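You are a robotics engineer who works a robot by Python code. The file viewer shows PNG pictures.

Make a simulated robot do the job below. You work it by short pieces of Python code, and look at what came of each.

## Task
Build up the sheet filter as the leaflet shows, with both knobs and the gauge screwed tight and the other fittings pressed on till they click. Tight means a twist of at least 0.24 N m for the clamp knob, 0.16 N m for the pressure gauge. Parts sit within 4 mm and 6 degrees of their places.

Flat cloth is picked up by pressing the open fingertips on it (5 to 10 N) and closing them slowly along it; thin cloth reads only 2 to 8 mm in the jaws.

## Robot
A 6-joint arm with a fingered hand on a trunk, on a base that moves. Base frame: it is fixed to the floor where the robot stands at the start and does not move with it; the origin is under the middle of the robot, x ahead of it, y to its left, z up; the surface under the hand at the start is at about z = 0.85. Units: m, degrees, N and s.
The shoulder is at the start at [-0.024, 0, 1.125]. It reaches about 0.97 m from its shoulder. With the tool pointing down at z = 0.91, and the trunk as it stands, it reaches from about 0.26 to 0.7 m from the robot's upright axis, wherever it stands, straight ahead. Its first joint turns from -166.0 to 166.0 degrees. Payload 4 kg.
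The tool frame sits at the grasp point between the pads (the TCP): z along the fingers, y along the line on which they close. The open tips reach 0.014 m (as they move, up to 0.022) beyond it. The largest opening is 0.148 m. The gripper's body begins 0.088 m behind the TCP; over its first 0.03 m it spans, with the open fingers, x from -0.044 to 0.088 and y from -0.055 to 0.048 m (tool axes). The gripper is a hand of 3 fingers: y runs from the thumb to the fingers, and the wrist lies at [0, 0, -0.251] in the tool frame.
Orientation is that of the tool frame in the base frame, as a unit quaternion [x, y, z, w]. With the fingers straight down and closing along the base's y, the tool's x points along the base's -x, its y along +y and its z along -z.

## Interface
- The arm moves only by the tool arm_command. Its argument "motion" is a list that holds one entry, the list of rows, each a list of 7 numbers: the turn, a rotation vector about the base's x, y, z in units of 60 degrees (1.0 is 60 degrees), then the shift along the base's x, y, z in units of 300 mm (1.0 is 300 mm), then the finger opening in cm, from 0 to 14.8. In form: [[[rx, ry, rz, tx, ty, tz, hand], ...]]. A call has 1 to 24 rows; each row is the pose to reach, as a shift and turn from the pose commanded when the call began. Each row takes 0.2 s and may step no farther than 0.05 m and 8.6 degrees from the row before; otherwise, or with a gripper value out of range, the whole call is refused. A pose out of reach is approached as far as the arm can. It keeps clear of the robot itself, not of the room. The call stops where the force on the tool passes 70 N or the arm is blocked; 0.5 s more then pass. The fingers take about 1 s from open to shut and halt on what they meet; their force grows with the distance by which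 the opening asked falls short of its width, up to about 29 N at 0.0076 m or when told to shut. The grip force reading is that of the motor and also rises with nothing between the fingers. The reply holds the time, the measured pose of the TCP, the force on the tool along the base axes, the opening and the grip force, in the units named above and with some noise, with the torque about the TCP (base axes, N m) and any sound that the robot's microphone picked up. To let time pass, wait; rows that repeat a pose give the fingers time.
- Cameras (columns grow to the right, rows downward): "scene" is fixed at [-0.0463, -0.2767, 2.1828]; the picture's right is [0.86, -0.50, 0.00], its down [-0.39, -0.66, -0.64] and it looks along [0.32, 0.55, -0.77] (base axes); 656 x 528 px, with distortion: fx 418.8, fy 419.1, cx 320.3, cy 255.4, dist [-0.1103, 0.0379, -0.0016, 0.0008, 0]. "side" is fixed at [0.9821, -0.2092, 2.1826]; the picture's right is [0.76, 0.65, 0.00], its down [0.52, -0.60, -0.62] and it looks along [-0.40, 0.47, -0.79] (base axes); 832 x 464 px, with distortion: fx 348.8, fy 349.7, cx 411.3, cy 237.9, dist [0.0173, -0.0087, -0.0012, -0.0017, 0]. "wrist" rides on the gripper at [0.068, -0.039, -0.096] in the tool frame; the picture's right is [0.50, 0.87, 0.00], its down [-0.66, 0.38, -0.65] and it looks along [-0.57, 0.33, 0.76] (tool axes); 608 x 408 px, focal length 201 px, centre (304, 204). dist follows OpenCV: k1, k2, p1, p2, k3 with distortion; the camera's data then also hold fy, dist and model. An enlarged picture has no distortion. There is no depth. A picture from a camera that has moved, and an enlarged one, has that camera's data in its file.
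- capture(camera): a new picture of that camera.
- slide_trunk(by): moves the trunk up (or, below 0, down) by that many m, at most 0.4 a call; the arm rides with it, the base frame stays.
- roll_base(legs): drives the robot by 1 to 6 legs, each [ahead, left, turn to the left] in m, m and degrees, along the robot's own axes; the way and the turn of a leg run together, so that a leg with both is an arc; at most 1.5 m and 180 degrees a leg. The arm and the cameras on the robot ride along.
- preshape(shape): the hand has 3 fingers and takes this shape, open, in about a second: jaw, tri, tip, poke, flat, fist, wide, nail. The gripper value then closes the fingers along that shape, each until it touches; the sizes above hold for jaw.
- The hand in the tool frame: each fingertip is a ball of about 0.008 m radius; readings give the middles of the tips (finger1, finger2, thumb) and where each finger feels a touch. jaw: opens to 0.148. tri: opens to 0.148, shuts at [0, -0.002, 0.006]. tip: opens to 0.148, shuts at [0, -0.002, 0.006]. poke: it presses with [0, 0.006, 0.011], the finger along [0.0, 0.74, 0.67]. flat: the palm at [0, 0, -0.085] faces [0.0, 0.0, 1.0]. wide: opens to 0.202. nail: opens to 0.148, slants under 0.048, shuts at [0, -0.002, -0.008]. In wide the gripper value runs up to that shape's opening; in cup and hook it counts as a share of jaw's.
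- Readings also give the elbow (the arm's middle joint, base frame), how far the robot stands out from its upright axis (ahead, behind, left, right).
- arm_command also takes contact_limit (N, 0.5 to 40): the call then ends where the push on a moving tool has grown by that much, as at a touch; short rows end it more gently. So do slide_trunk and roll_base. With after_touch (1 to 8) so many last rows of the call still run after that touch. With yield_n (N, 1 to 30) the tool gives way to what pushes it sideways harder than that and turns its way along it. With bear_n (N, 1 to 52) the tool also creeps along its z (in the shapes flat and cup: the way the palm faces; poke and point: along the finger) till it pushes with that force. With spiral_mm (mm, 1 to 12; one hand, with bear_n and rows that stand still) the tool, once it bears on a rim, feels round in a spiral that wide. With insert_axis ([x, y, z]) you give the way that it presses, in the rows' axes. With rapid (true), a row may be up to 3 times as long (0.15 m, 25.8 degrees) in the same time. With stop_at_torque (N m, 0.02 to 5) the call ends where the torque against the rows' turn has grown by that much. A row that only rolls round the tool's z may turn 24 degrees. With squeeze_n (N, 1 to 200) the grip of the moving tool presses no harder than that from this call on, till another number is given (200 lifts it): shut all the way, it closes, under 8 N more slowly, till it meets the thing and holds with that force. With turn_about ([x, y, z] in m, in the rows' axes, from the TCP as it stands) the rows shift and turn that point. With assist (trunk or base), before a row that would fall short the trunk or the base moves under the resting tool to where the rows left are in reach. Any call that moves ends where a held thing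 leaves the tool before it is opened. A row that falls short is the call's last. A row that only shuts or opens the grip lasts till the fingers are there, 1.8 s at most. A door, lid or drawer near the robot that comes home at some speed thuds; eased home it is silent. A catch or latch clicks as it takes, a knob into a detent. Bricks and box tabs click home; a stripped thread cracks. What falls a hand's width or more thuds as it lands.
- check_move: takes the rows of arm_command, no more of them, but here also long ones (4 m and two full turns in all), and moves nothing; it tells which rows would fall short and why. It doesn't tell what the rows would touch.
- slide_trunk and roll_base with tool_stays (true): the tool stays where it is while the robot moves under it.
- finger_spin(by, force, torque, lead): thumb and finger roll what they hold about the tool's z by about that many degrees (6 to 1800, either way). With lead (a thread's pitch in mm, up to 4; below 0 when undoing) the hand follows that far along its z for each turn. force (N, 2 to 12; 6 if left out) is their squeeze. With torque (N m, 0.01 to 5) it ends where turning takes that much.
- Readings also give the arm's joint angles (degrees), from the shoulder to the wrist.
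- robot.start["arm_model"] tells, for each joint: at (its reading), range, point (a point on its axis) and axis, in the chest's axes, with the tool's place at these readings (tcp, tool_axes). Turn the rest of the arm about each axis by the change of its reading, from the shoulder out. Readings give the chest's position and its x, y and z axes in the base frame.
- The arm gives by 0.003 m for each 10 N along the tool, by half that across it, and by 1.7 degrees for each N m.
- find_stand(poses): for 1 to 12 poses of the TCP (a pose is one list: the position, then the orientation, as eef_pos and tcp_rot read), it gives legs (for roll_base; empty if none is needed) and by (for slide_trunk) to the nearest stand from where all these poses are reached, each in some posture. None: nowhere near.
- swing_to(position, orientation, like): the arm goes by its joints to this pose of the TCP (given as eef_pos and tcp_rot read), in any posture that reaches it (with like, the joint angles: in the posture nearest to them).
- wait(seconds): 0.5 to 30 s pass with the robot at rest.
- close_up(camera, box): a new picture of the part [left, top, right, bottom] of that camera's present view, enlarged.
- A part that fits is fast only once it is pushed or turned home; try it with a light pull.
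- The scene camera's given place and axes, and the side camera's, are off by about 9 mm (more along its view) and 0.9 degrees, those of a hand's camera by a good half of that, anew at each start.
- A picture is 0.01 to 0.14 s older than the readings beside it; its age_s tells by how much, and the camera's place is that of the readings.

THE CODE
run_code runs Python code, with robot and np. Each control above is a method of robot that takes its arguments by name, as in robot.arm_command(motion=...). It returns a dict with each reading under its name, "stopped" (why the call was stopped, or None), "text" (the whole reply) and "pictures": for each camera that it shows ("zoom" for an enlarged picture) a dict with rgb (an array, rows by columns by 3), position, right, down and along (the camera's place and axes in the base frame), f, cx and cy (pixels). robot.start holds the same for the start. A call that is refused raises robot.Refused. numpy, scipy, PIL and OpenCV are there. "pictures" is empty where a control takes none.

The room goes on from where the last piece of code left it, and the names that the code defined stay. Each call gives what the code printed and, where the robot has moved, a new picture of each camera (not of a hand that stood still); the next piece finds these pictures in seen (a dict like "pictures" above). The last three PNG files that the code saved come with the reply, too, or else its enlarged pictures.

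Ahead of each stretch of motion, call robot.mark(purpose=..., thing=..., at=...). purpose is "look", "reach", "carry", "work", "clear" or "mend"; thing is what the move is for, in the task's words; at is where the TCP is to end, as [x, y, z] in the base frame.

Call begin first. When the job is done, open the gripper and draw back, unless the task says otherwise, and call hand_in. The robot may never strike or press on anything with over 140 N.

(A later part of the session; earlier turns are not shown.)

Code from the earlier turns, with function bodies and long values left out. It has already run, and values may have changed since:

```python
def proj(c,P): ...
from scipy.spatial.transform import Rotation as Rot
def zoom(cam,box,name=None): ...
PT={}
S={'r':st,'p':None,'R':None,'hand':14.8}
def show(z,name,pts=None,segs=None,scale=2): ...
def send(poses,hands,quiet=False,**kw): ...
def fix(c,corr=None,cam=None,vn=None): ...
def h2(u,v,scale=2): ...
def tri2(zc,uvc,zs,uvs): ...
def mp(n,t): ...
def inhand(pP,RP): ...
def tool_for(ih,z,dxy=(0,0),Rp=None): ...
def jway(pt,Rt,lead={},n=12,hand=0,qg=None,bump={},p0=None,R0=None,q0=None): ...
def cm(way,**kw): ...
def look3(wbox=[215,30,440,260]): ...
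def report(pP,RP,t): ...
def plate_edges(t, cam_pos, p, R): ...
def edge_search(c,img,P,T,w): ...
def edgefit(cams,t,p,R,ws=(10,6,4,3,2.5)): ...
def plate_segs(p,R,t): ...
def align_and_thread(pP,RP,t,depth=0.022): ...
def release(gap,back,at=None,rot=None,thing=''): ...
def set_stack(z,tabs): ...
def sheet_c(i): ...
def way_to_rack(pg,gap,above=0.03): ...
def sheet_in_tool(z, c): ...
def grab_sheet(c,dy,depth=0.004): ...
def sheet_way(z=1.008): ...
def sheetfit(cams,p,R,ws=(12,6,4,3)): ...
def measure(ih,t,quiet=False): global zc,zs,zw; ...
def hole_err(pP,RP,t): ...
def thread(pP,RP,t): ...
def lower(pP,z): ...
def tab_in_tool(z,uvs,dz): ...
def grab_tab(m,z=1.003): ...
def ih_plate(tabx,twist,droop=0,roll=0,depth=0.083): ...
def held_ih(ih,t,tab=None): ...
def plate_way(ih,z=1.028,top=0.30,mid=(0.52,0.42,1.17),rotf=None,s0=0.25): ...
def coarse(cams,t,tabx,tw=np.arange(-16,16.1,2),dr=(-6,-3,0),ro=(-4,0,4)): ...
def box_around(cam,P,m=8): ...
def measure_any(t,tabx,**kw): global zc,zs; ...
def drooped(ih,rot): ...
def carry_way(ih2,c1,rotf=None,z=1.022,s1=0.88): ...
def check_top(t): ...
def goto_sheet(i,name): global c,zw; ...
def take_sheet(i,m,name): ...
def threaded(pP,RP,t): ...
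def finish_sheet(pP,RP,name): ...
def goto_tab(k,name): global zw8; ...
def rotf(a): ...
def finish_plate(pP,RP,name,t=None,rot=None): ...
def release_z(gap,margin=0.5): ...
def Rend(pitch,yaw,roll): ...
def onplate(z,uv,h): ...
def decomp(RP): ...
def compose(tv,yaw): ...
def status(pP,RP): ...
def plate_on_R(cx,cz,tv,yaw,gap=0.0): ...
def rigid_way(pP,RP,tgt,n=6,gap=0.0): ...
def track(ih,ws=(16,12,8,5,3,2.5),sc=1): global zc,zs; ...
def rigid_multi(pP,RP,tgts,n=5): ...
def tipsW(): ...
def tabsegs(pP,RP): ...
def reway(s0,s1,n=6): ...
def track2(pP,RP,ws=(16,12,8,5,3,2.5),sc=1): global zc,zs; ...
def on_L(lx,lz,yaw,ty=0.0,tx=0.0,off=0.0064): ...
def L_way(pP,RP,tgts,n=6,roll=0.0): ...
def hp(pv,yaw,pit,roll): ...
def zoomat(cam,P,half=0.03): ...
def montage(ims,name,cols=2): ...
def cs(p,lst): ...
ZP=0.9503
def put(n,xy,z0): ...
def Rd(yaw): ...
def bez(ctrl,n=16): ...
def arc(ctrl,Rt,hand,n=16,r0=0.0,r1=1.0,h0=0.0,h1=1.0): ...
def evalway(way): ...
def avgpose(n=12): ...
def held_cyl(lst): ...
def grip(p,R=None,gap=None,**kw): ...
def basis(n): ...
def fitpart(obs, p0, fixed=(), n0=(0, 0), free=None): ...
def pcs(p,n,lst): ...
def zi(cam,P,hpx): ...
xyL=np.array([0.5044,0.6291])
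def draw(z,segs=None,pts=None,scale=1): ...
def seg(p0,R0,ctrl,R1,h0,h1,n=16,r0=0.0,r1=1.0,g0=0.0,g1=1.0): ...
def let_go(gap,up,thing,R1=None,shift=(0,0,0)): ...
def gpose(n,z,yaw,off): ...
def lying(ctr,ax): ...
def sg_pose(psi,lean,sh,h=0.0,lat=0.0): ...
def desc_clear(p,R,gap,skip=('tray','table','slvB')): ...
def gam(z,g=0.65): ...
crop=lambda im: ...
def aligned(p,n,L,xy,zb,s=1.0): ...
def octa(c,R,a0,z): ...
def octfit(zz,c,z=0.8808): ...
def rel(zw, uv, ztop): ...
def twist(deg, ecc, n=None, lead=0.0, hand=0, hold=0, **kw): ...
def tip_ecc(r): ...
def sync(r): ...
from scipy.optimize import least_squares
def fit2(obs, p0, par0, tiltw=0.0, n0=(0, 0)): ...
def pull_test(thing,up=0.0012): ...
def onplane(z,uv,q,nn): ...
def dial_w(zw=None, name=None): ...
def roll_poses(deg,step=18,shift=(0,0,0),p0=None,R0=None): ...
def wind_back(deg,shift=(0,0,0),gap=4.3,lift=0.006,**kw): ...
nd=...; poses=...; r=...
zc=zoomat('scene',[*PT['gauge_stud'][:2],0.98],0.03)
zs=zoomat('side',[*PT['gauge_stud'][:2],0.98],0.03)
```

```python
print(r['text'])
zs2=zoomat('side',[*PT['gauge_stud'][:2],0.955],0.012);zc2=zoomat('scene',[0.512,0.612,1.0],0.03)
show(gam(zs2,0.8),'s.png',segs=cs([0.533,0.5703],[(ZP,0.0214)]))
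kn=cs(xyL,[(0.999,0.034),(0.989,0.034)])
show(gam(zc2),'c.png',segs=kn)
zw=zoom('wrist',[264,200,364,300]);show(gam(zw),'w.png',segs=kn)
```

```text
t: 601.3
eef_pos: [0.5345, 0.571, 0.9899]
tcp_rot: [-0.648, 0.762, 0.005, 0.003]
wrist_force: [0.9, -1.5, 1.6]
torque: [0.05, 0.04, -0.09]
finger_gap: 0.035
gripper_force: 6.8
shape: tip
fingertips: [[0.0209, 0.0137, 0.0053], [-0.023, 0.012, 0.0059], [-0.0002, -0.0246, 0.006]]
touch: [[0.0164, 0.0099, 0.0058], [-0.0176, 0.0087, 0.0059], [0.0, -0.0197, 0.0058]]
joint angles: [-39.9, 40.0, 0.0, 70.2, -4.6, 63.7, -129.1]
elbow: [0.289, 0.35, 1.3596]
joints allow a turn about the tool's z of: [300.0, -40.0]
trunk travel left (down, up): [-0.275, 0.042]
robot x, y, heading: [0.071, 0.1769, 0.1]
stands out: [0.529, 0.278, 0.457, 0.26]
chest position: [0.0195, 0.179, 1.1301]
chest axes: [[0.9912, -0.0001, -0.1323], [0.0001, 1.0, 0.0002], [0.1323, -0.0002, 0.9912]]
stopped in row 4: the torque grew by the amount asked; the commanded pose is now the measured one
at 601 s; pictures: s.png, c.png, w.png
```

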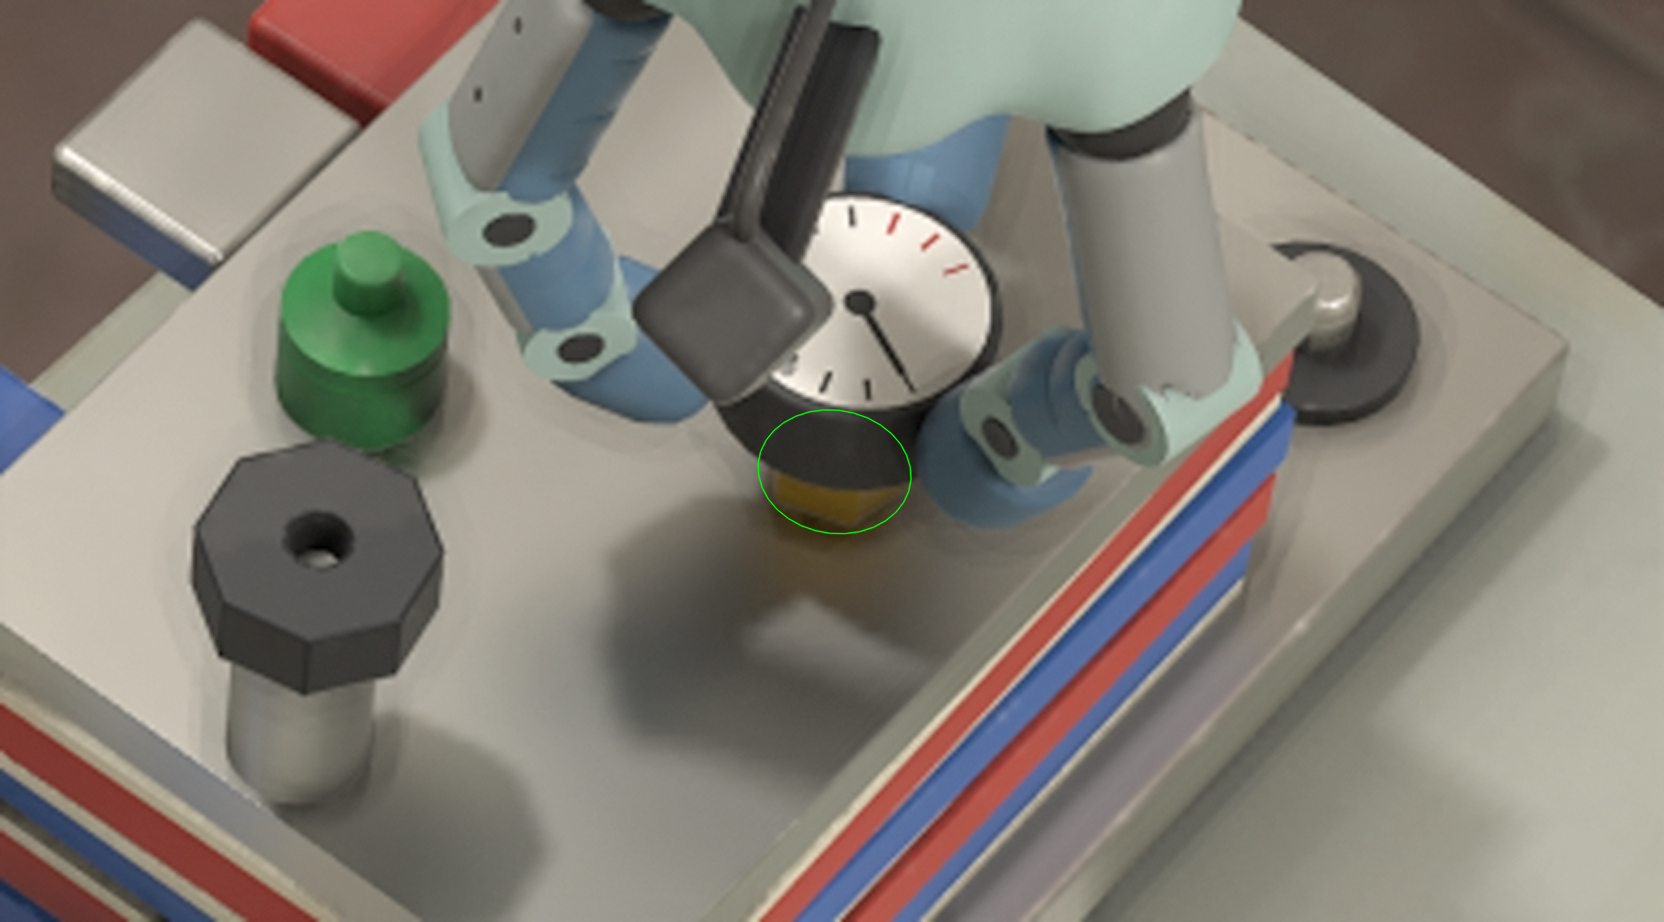

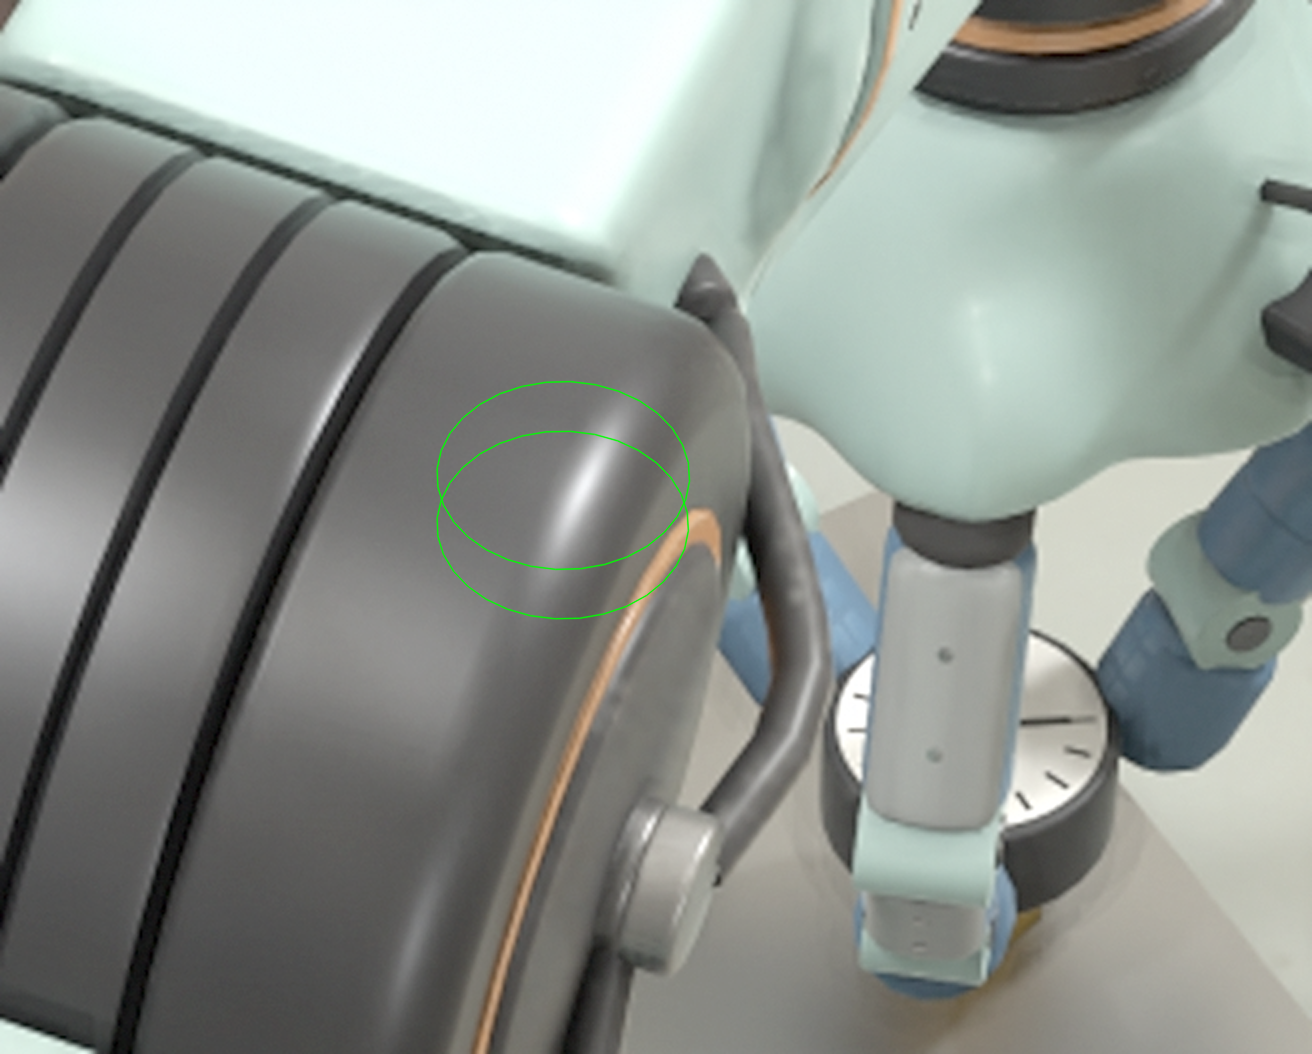

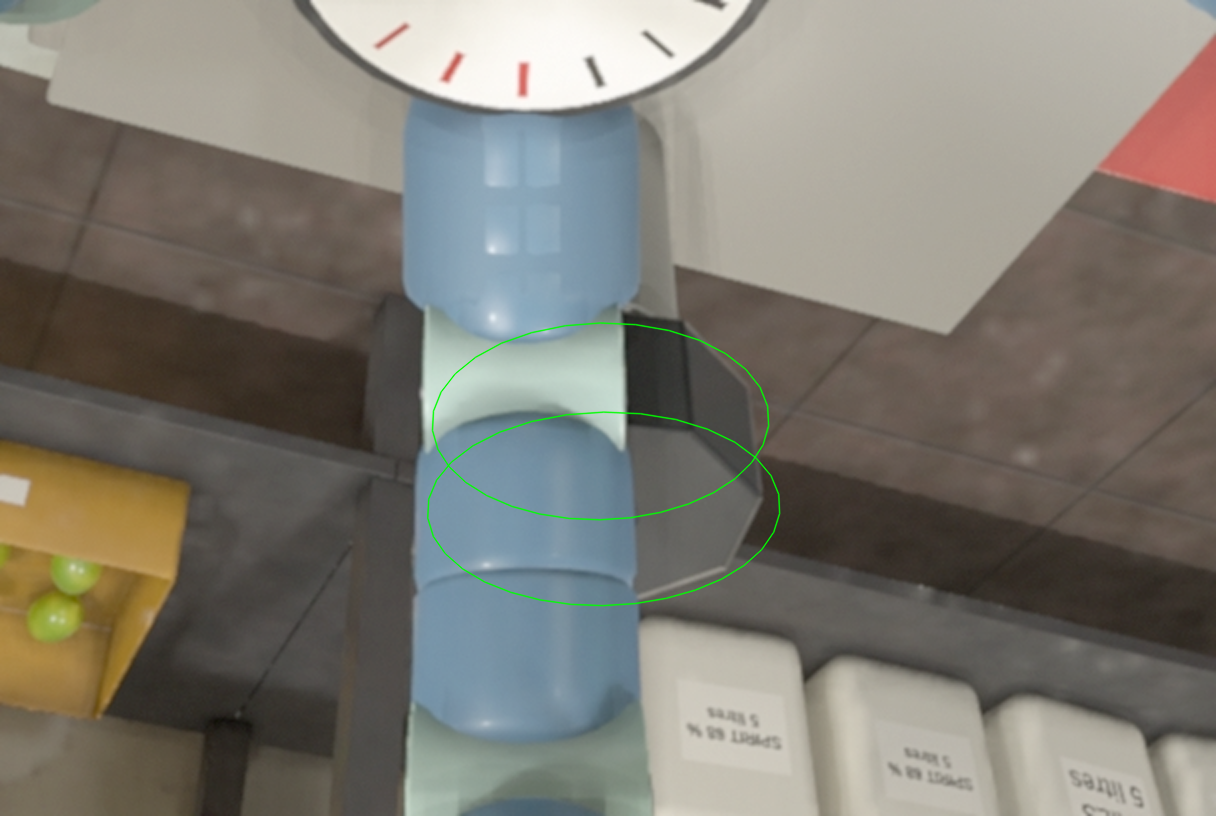

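```python
def slow_turn(deg,step=2.0,**kw):
    p0=S['p'].copy();R0=S['R'];n=int(np.ceil(deg/step))
    poses=[(p0,Rot.from_rotvec(R0.apply([0,0,1])*np.radians(a))*R0) for a in np.linspace(0,deg,n+1)[1:]]
    return send(poses,[0]*len(poses),**kw)
r=slow_turn(9,2.25,squeeze_n=11,stop_at_torque=0.38)
e_,nd=dial_w()
```

```text
t: 602.4 | eef_pos: [0.5335, 0.5712, 0.9903] | tcp_rot: [-0.587, 0.809, 0.005, 0.001] | wrist_force: [-1.2, 0.6, -0.1] | torque: [-0.01, -0.02, 0.06] | finger_gap: 0.0336 | gripper_force: 7.6 | fingertips: [[0.0209, 0.0128, 0.0063], [-0.021, 0.0131, 0.006], [-0.0002, -0.0246, 0.006]] | touch: [[0.0173, 0.0088, 0.0055], [-0.0173, 0.0097, 0.0062], [-0.0003, -0.0199, 0.0064]] | joint angles: [-40.0, 40.3, 0.0, 69.7, -4.8, 64.2, -120.1] | joints allow a turn about the tool's z of: [290.0, -50.0] | robot x, y, heading: [0.071, 0.1769, 0.1]
  actual [0.5352 0.5724 0.9905] err mm [1.2 1.5 0.1] deg [-0.42 -0.02  0.18] stopped: None
dial-TCP (base) mm [ 0.2 -1.3  0.7] tool [ 1.2 -0.5 -0.7] needle 329 rms 0.02
at 602 s; pictures: scene, wrist, side, 871_zoom.png
```

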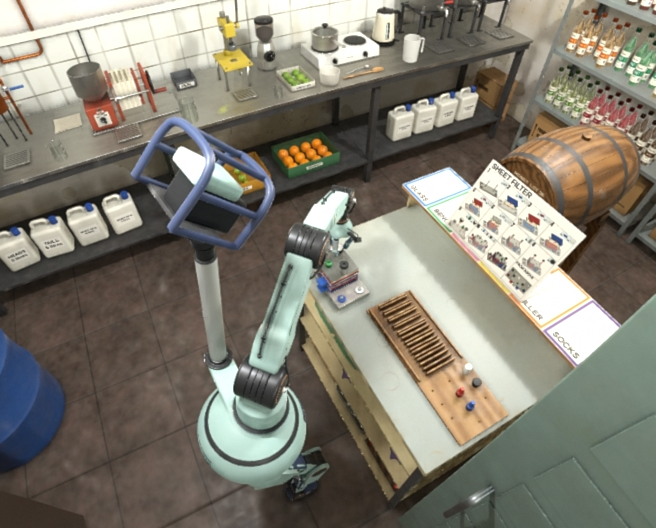

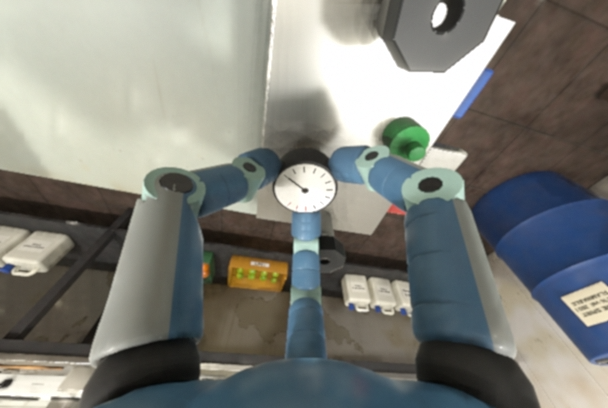

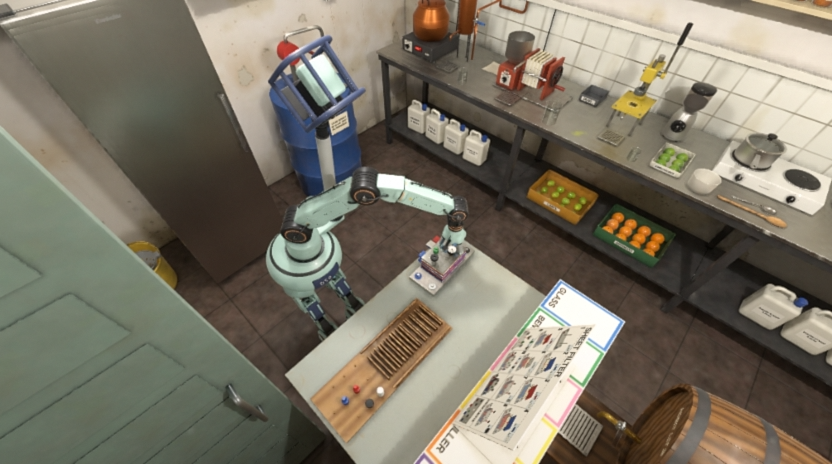

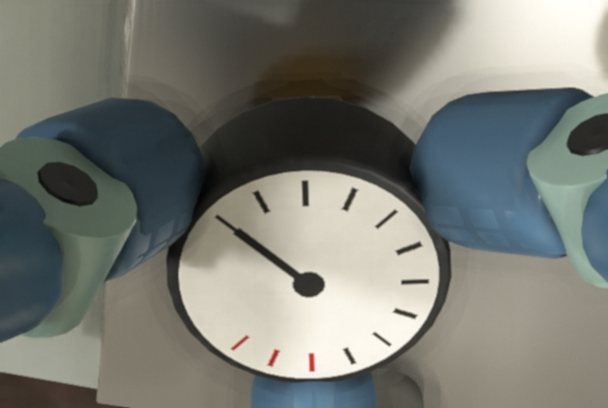

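```python
r=slow_turn(66,3.0,stop_at_torque=0.17)
e_,nd=dial_w()
```

```text
t: 607.2 | eef_pos: [0.5336, 0.5712, 0.9898] | tcp_rot: [-0.052, 0.999, 0.006, -0.003] | wrist_force: [-0.5, 0.5, -0.1] | torque: [-0.01, 0.0, 0.05] | finger_gap: 0.0349 | gripper_force: 7.9 | fingertips: [[0.0209, 0.0128, 0.0063], [-0.0218, 0.0131, 0.006], [-0.0002, -0.0246, 0.006]] | touch: [[0.0179, 0.0087, 0.0058], [-0.0165, 0.0099, 0.006], [-0.0001, -0.0207, 0.0052]] | joint angles: [-39.9, 40.3, 0.0, 69.8, -4.6, 64.1, -54.3] | joints allow a turn about the tool's z of: [220.0, -110.0] | robot x, y, heading: [0.071, 0.1769, 0.1]
  actual [0.5344 0.5703 0.99  ] err mm [ 0.4 -0.6 -0.3] deg [-0.22  0.09  0.19] stopped: None
dial-TCP (base) mm [-1.2 -0.4  0.9] tool [ 1.2 -0.2 -0.9] needle 262 rms 0.02
at 607 s; pictures: scene, wrist, side, 875_zoom.png
```

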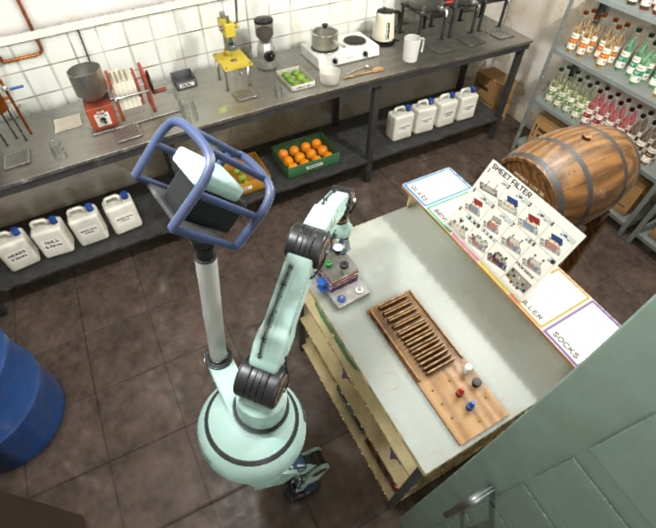

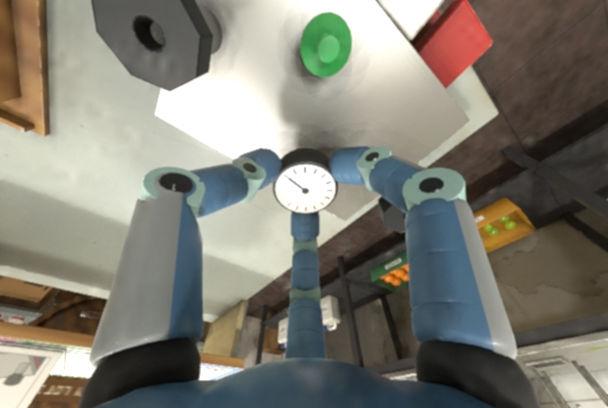

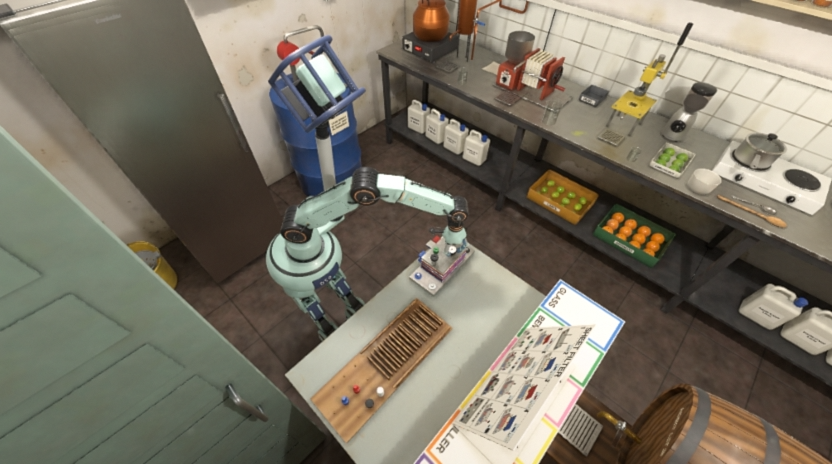

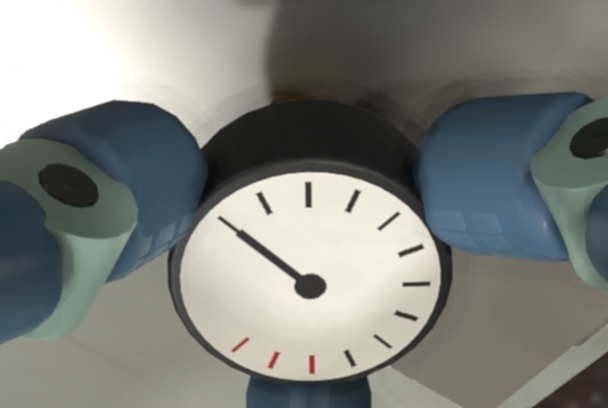

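```python
zc=zoomat('scene',[*PT['gauge_stud'][:2],0.97],0.02);zs=zoomat('side',[*PT['gauge_stud'][:2],0.97],0.02)
show(gam(zc),'c.png');show(gam(zs),'s.png')
zw=zoom('wrist',[274,135,334,175]);show(gam(zw,0.5),'w.png')
```

```text
at 607 s; pictures: c.png, s.png, w.png
```

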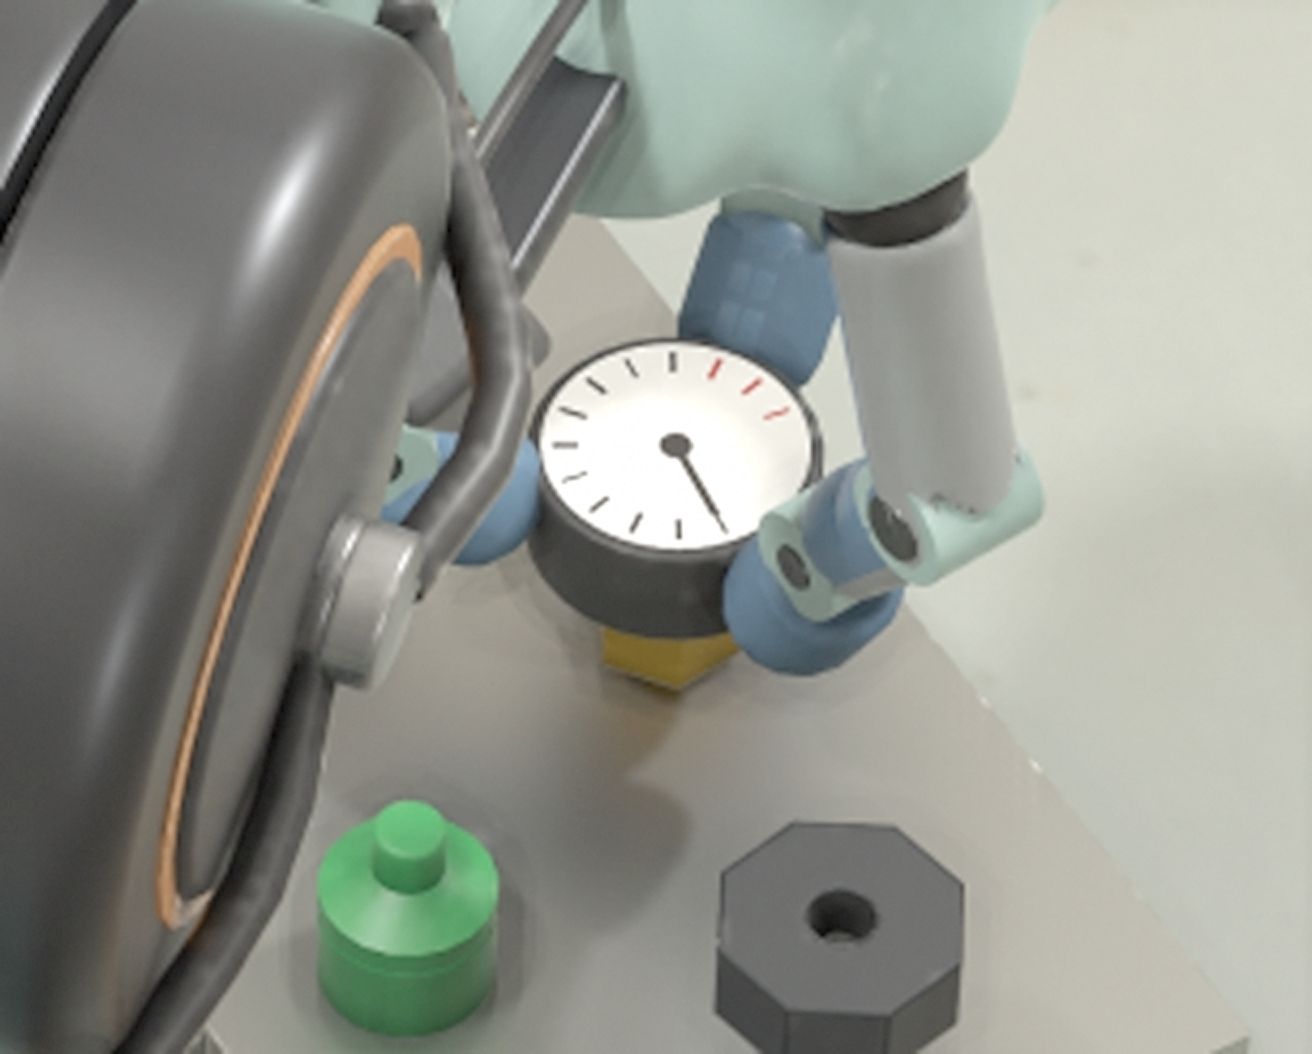

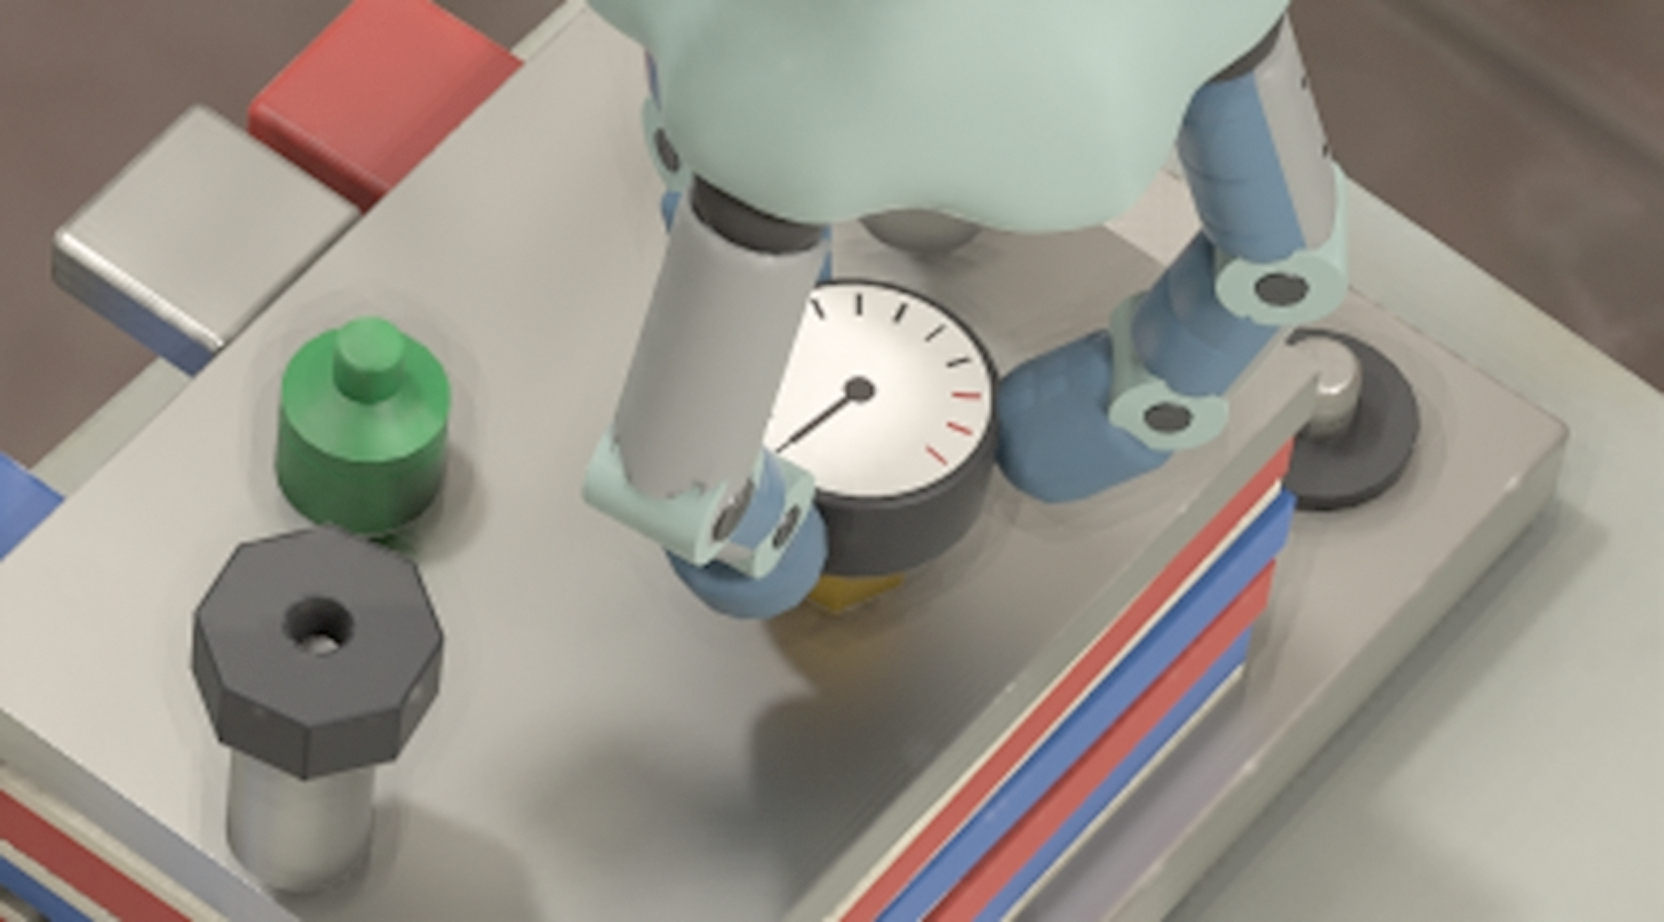

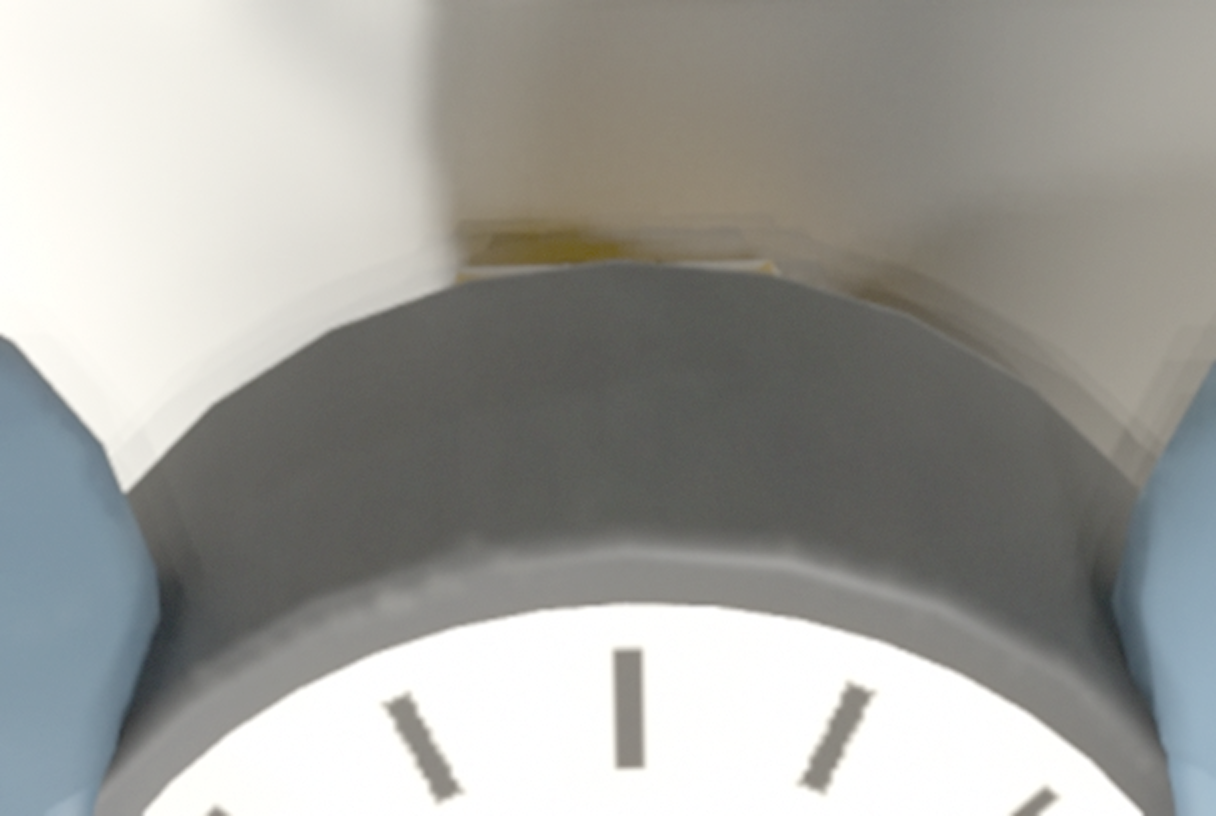

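```python
Pd,_=tri2(zc,(676,445),zs,(859,389));print(Pd)
def res(x):
    out=[]
    for z,uv,k in [(zc,(603,666),-1),(zc,(678,691),0),(zs,(835,614),1),(zs,(903,585),2)]:
        a=np.radians(x[2]+60*k);P=np.array([Pd[0]+x[1]*np.cos(a),Pd[1]+x[1]*np.sin(a),x[0]])
        out+=list(proj(fix(z),P)[0]-np.array(h2(*uv)))
    return out
s=least_squares(res,[0.951,0.0107,245],x_scale=[1e-3,1e-3,1]);print(s.x,np.round(s.fun,1),'gap mm',(s.x[0]-ZP)*1e3,'height',(Pd[2]-s.x[0])*1e3)
```

```text
[0.533  0.5701 0.9899]
[  0.9519   0.011  247.4951] [ 0.  -0.2  0.5 -0.7  0.   0.4 -0.   0.6] gap mm 1.621206252049756 height 37.96178484892931
at 607 s; pictures: none, as the robot has not moved
```

```python
r=twist(196,(0,0),n=24,lead=1.5,stop_at_torque=0.12)
e_,nd=dial_w()
zc=zoomat('scene',[*PT['gauge_stud'][:2],0.97],0.02);zs=zoomat('side',[*PT['gauge_stud'][:2],0.97],0.02)
show(gam(zc),'c.png');show(gam(zs),'s.png')
```

```text
t: 612.8 | eef_pos: [0.5339, 0.571, 0.9891] | tcp_rot: [0.996, -0.088, 0.002, 0.006] | wrist_force: [0.0, 0.7, 0.3] | torque: [0.02, 0.05, 0.06] | finger_gap: 0.0344 | gripper_force: 7.6 | fingertips: [[0.0209, 0.0128, 0.0063], [-0.0218, 0.0131, 0.006], [-0.0002, -0.0246, 0.006]] | touch: [[0.0172, 0.0085, 0.0061], [-0.0168, 0.0103, 0.0051], [0.0002, -0.0203, 0.0057]] | joint angles: [-40.4, 40.8, 0.0, 69.0, -6.1, 65.0, 142.9] | joints allow a turn about the tool's z of: [30.0, -310.0] | robot x, y, heading: [0.071, 0.1769, 0.1]
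  actual [0.5342 0.5709 0.9895] err mm [ 0.3  0.  -0. ] deg [ 0.2  -0.16  0.09] stopped: None
dial-TCP (base) mm [ 1.3 -0.1  0.8] tool [ 1.3 -0.1 -0.8] needle 67 rms 0.04
at 613 s; pictures: scene, wrist, side, c.png, s.png
```

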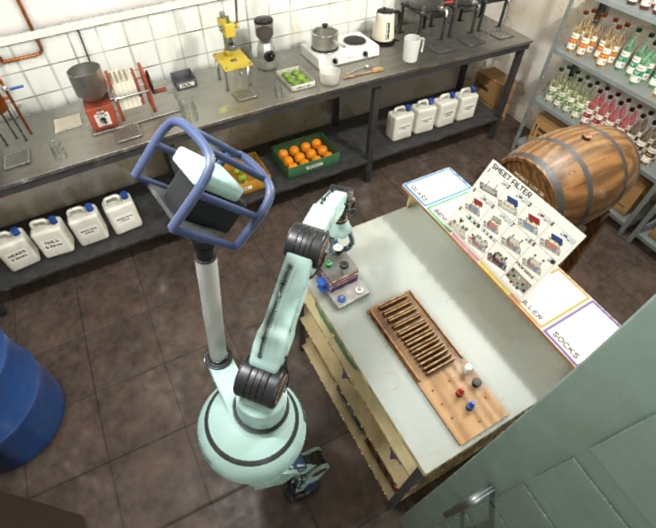

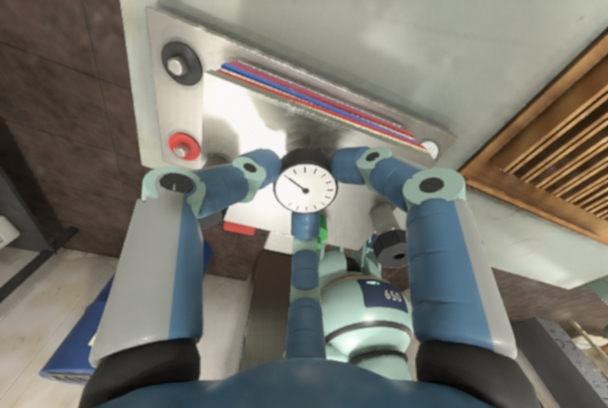

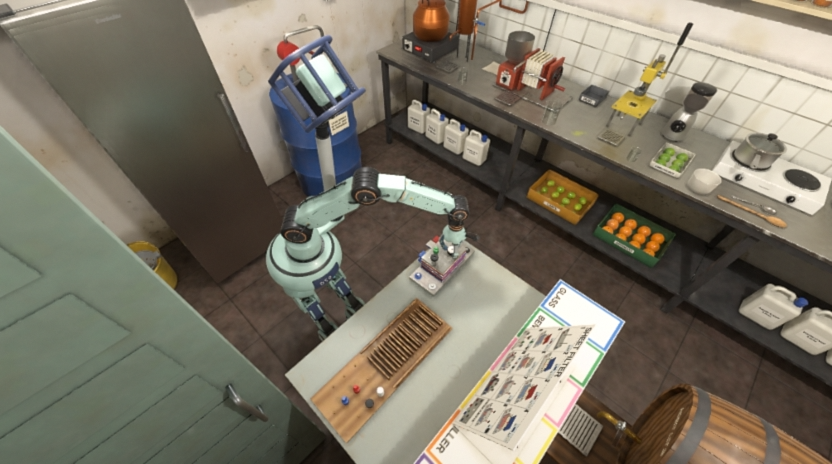

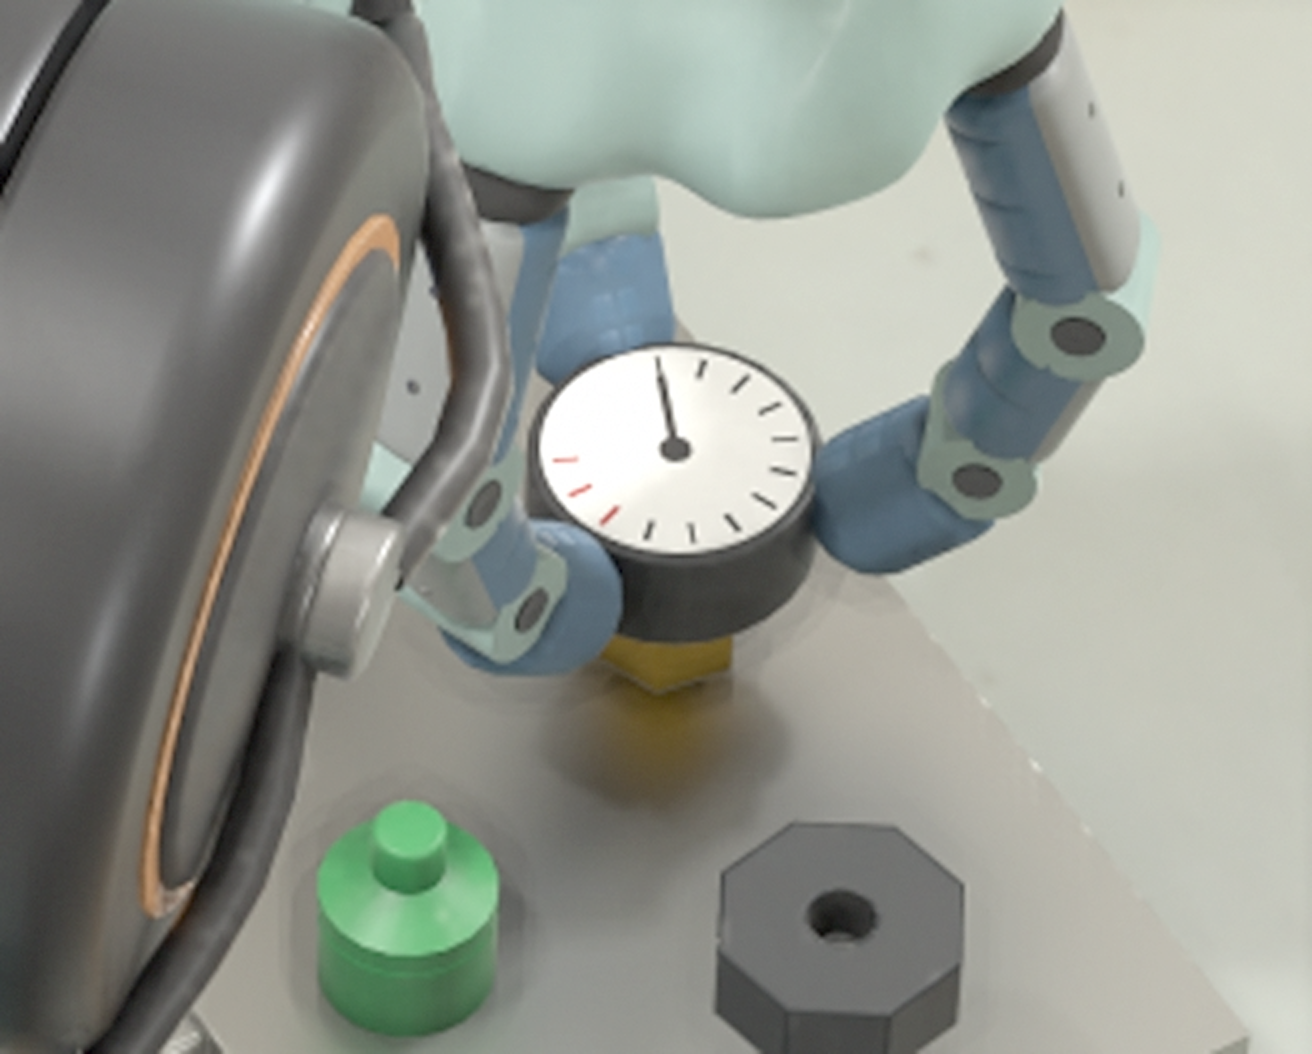

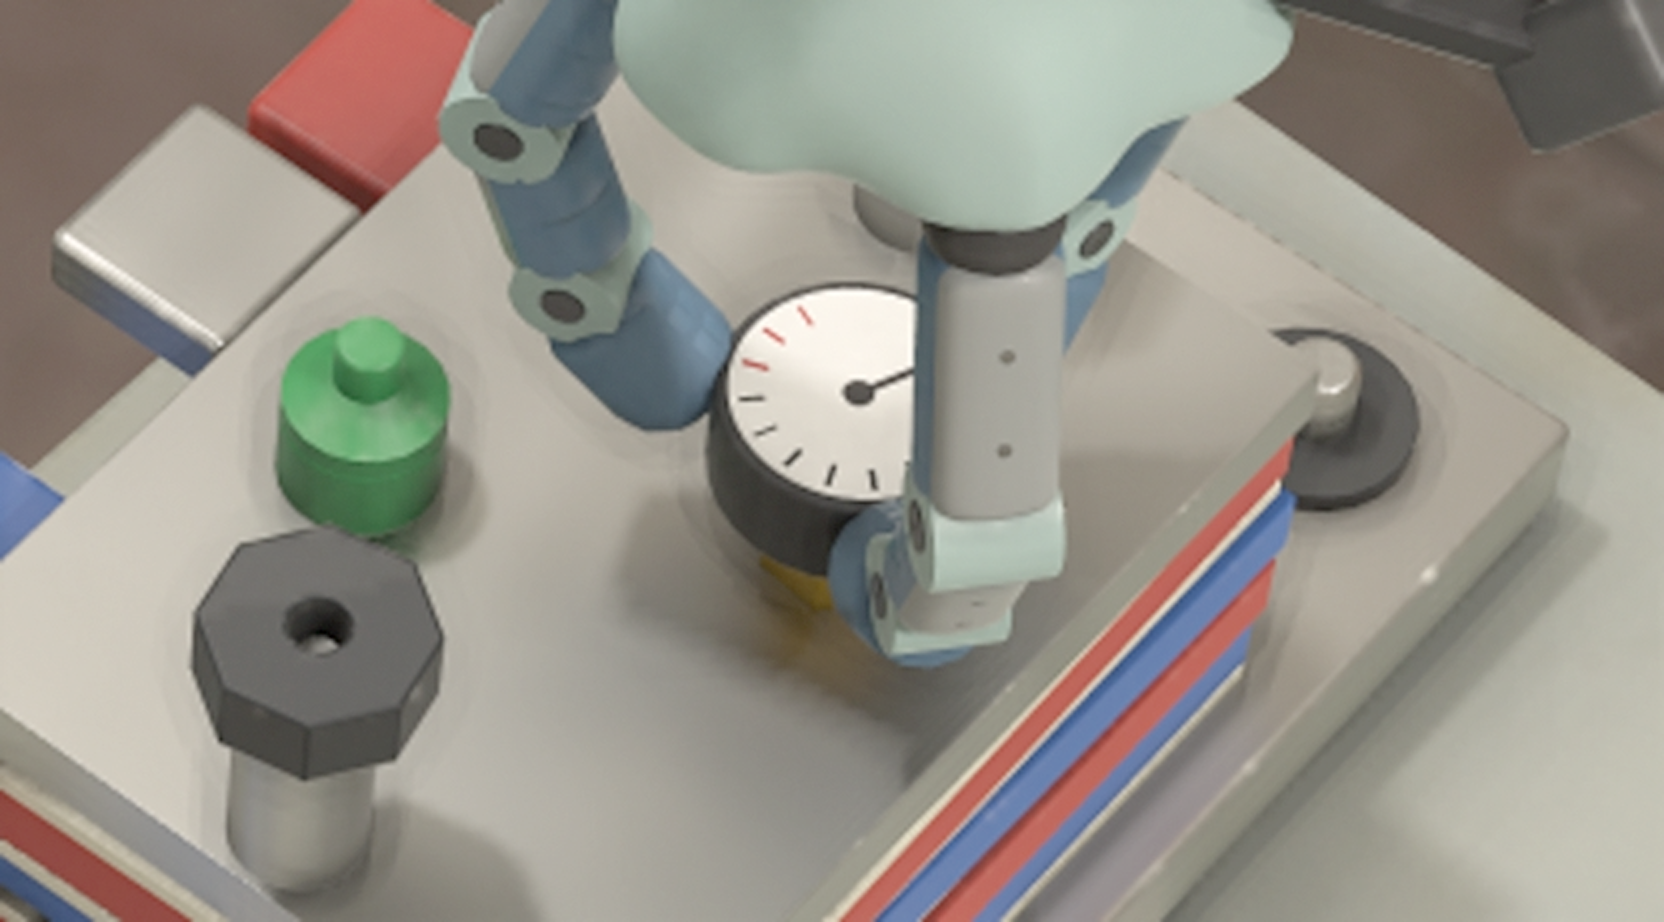

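```python
print(tri2(zc,(675,449),zs,(858,392))[0])
r=wind_back(290,(0,0,0.0012),quiet=True,squeeze_n=11)
e_,nd=dial_w();print(r['stopped'],r['wrist_force'],r['torque'],r['finger_gap'],r['gripper_force'],r['joint angles'])
if not r['stopped'] and abs((nd-67+180)%360-180)<12:
    r=twist(140,(0,0),n=24,lead=1.5,stop_at_torque=0.17)
    e_,nd=dial_w()
zc=zoomat('scene',[*PT['gauge_stud'][:2],0.97],0.02);zs=zoomat('side',[*PT['gauge_stud'][:2],0.97],0.02)
show(gam(zc),'c.png');show(gam(zs),'s.png')
```

```text
[0.5329 0.5701 0.9891]
dial-TCP (base) mm [ 0.9 -1.2 -0.4] tool [ 1.3 -0.7  0.4] needle 67 rms 0.04
None [0.3, 0.1, 0.7] [-0.01, -0.02, -0.02] 0.0339 8.3 [-40.6, 40.9, 0.0, 68.6, -6.4, 65.5, -146.9]
t: 619.4 | eef_pos: [0.5343, 0.5714, 0.9903] | tcp_rot: [-0.673, 0.74, -0.001, -0.004] | wrist_force: [-0.3, -2.0, -0.4] | torque: [0.24, 0.11, -0.07] | finger_gap: 0.0338 | gripper_force: 9.9 | fingertips: [[0.0213, 0.0127, 0.0056], [-0.0228, 0.0117, 0.0061], [-0.0002, -0.0246, 0.006]] | touch: [[0.0158, 0.0099, 0.0057], [-0.0176, 0.0088, 0.0068], [-0.0002, -0.02, 0.0058]] | joint angles: [-40.2, 40.7, 0.0, 68.8, -5.5, 65.2, -132.2] | joints allow a turn about the tool's z of: [300.0, -40.0] | robot x, y, heading: [0.071, 0.1769, 0.1] | stopped in row 4: the torque grew by the amount asked; the commanded pose is now the measured one
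  actual [0.5342 0.5707 0.9902] err mm [ 0.2 -0.2  0.1] deg [  0.28  -0.52 124.81] stopped: stopped in row 4: the torque grew by the amount asked; the commanded pose is now the measured one
dial-TCP (base) mm [ 0.4 -0.9 -0.6] tool [ 0.8 -0.4  0.6] needle 49 rms 0.05
at 619 s; pictures: scene, wrist, side, c.png, s.png
```

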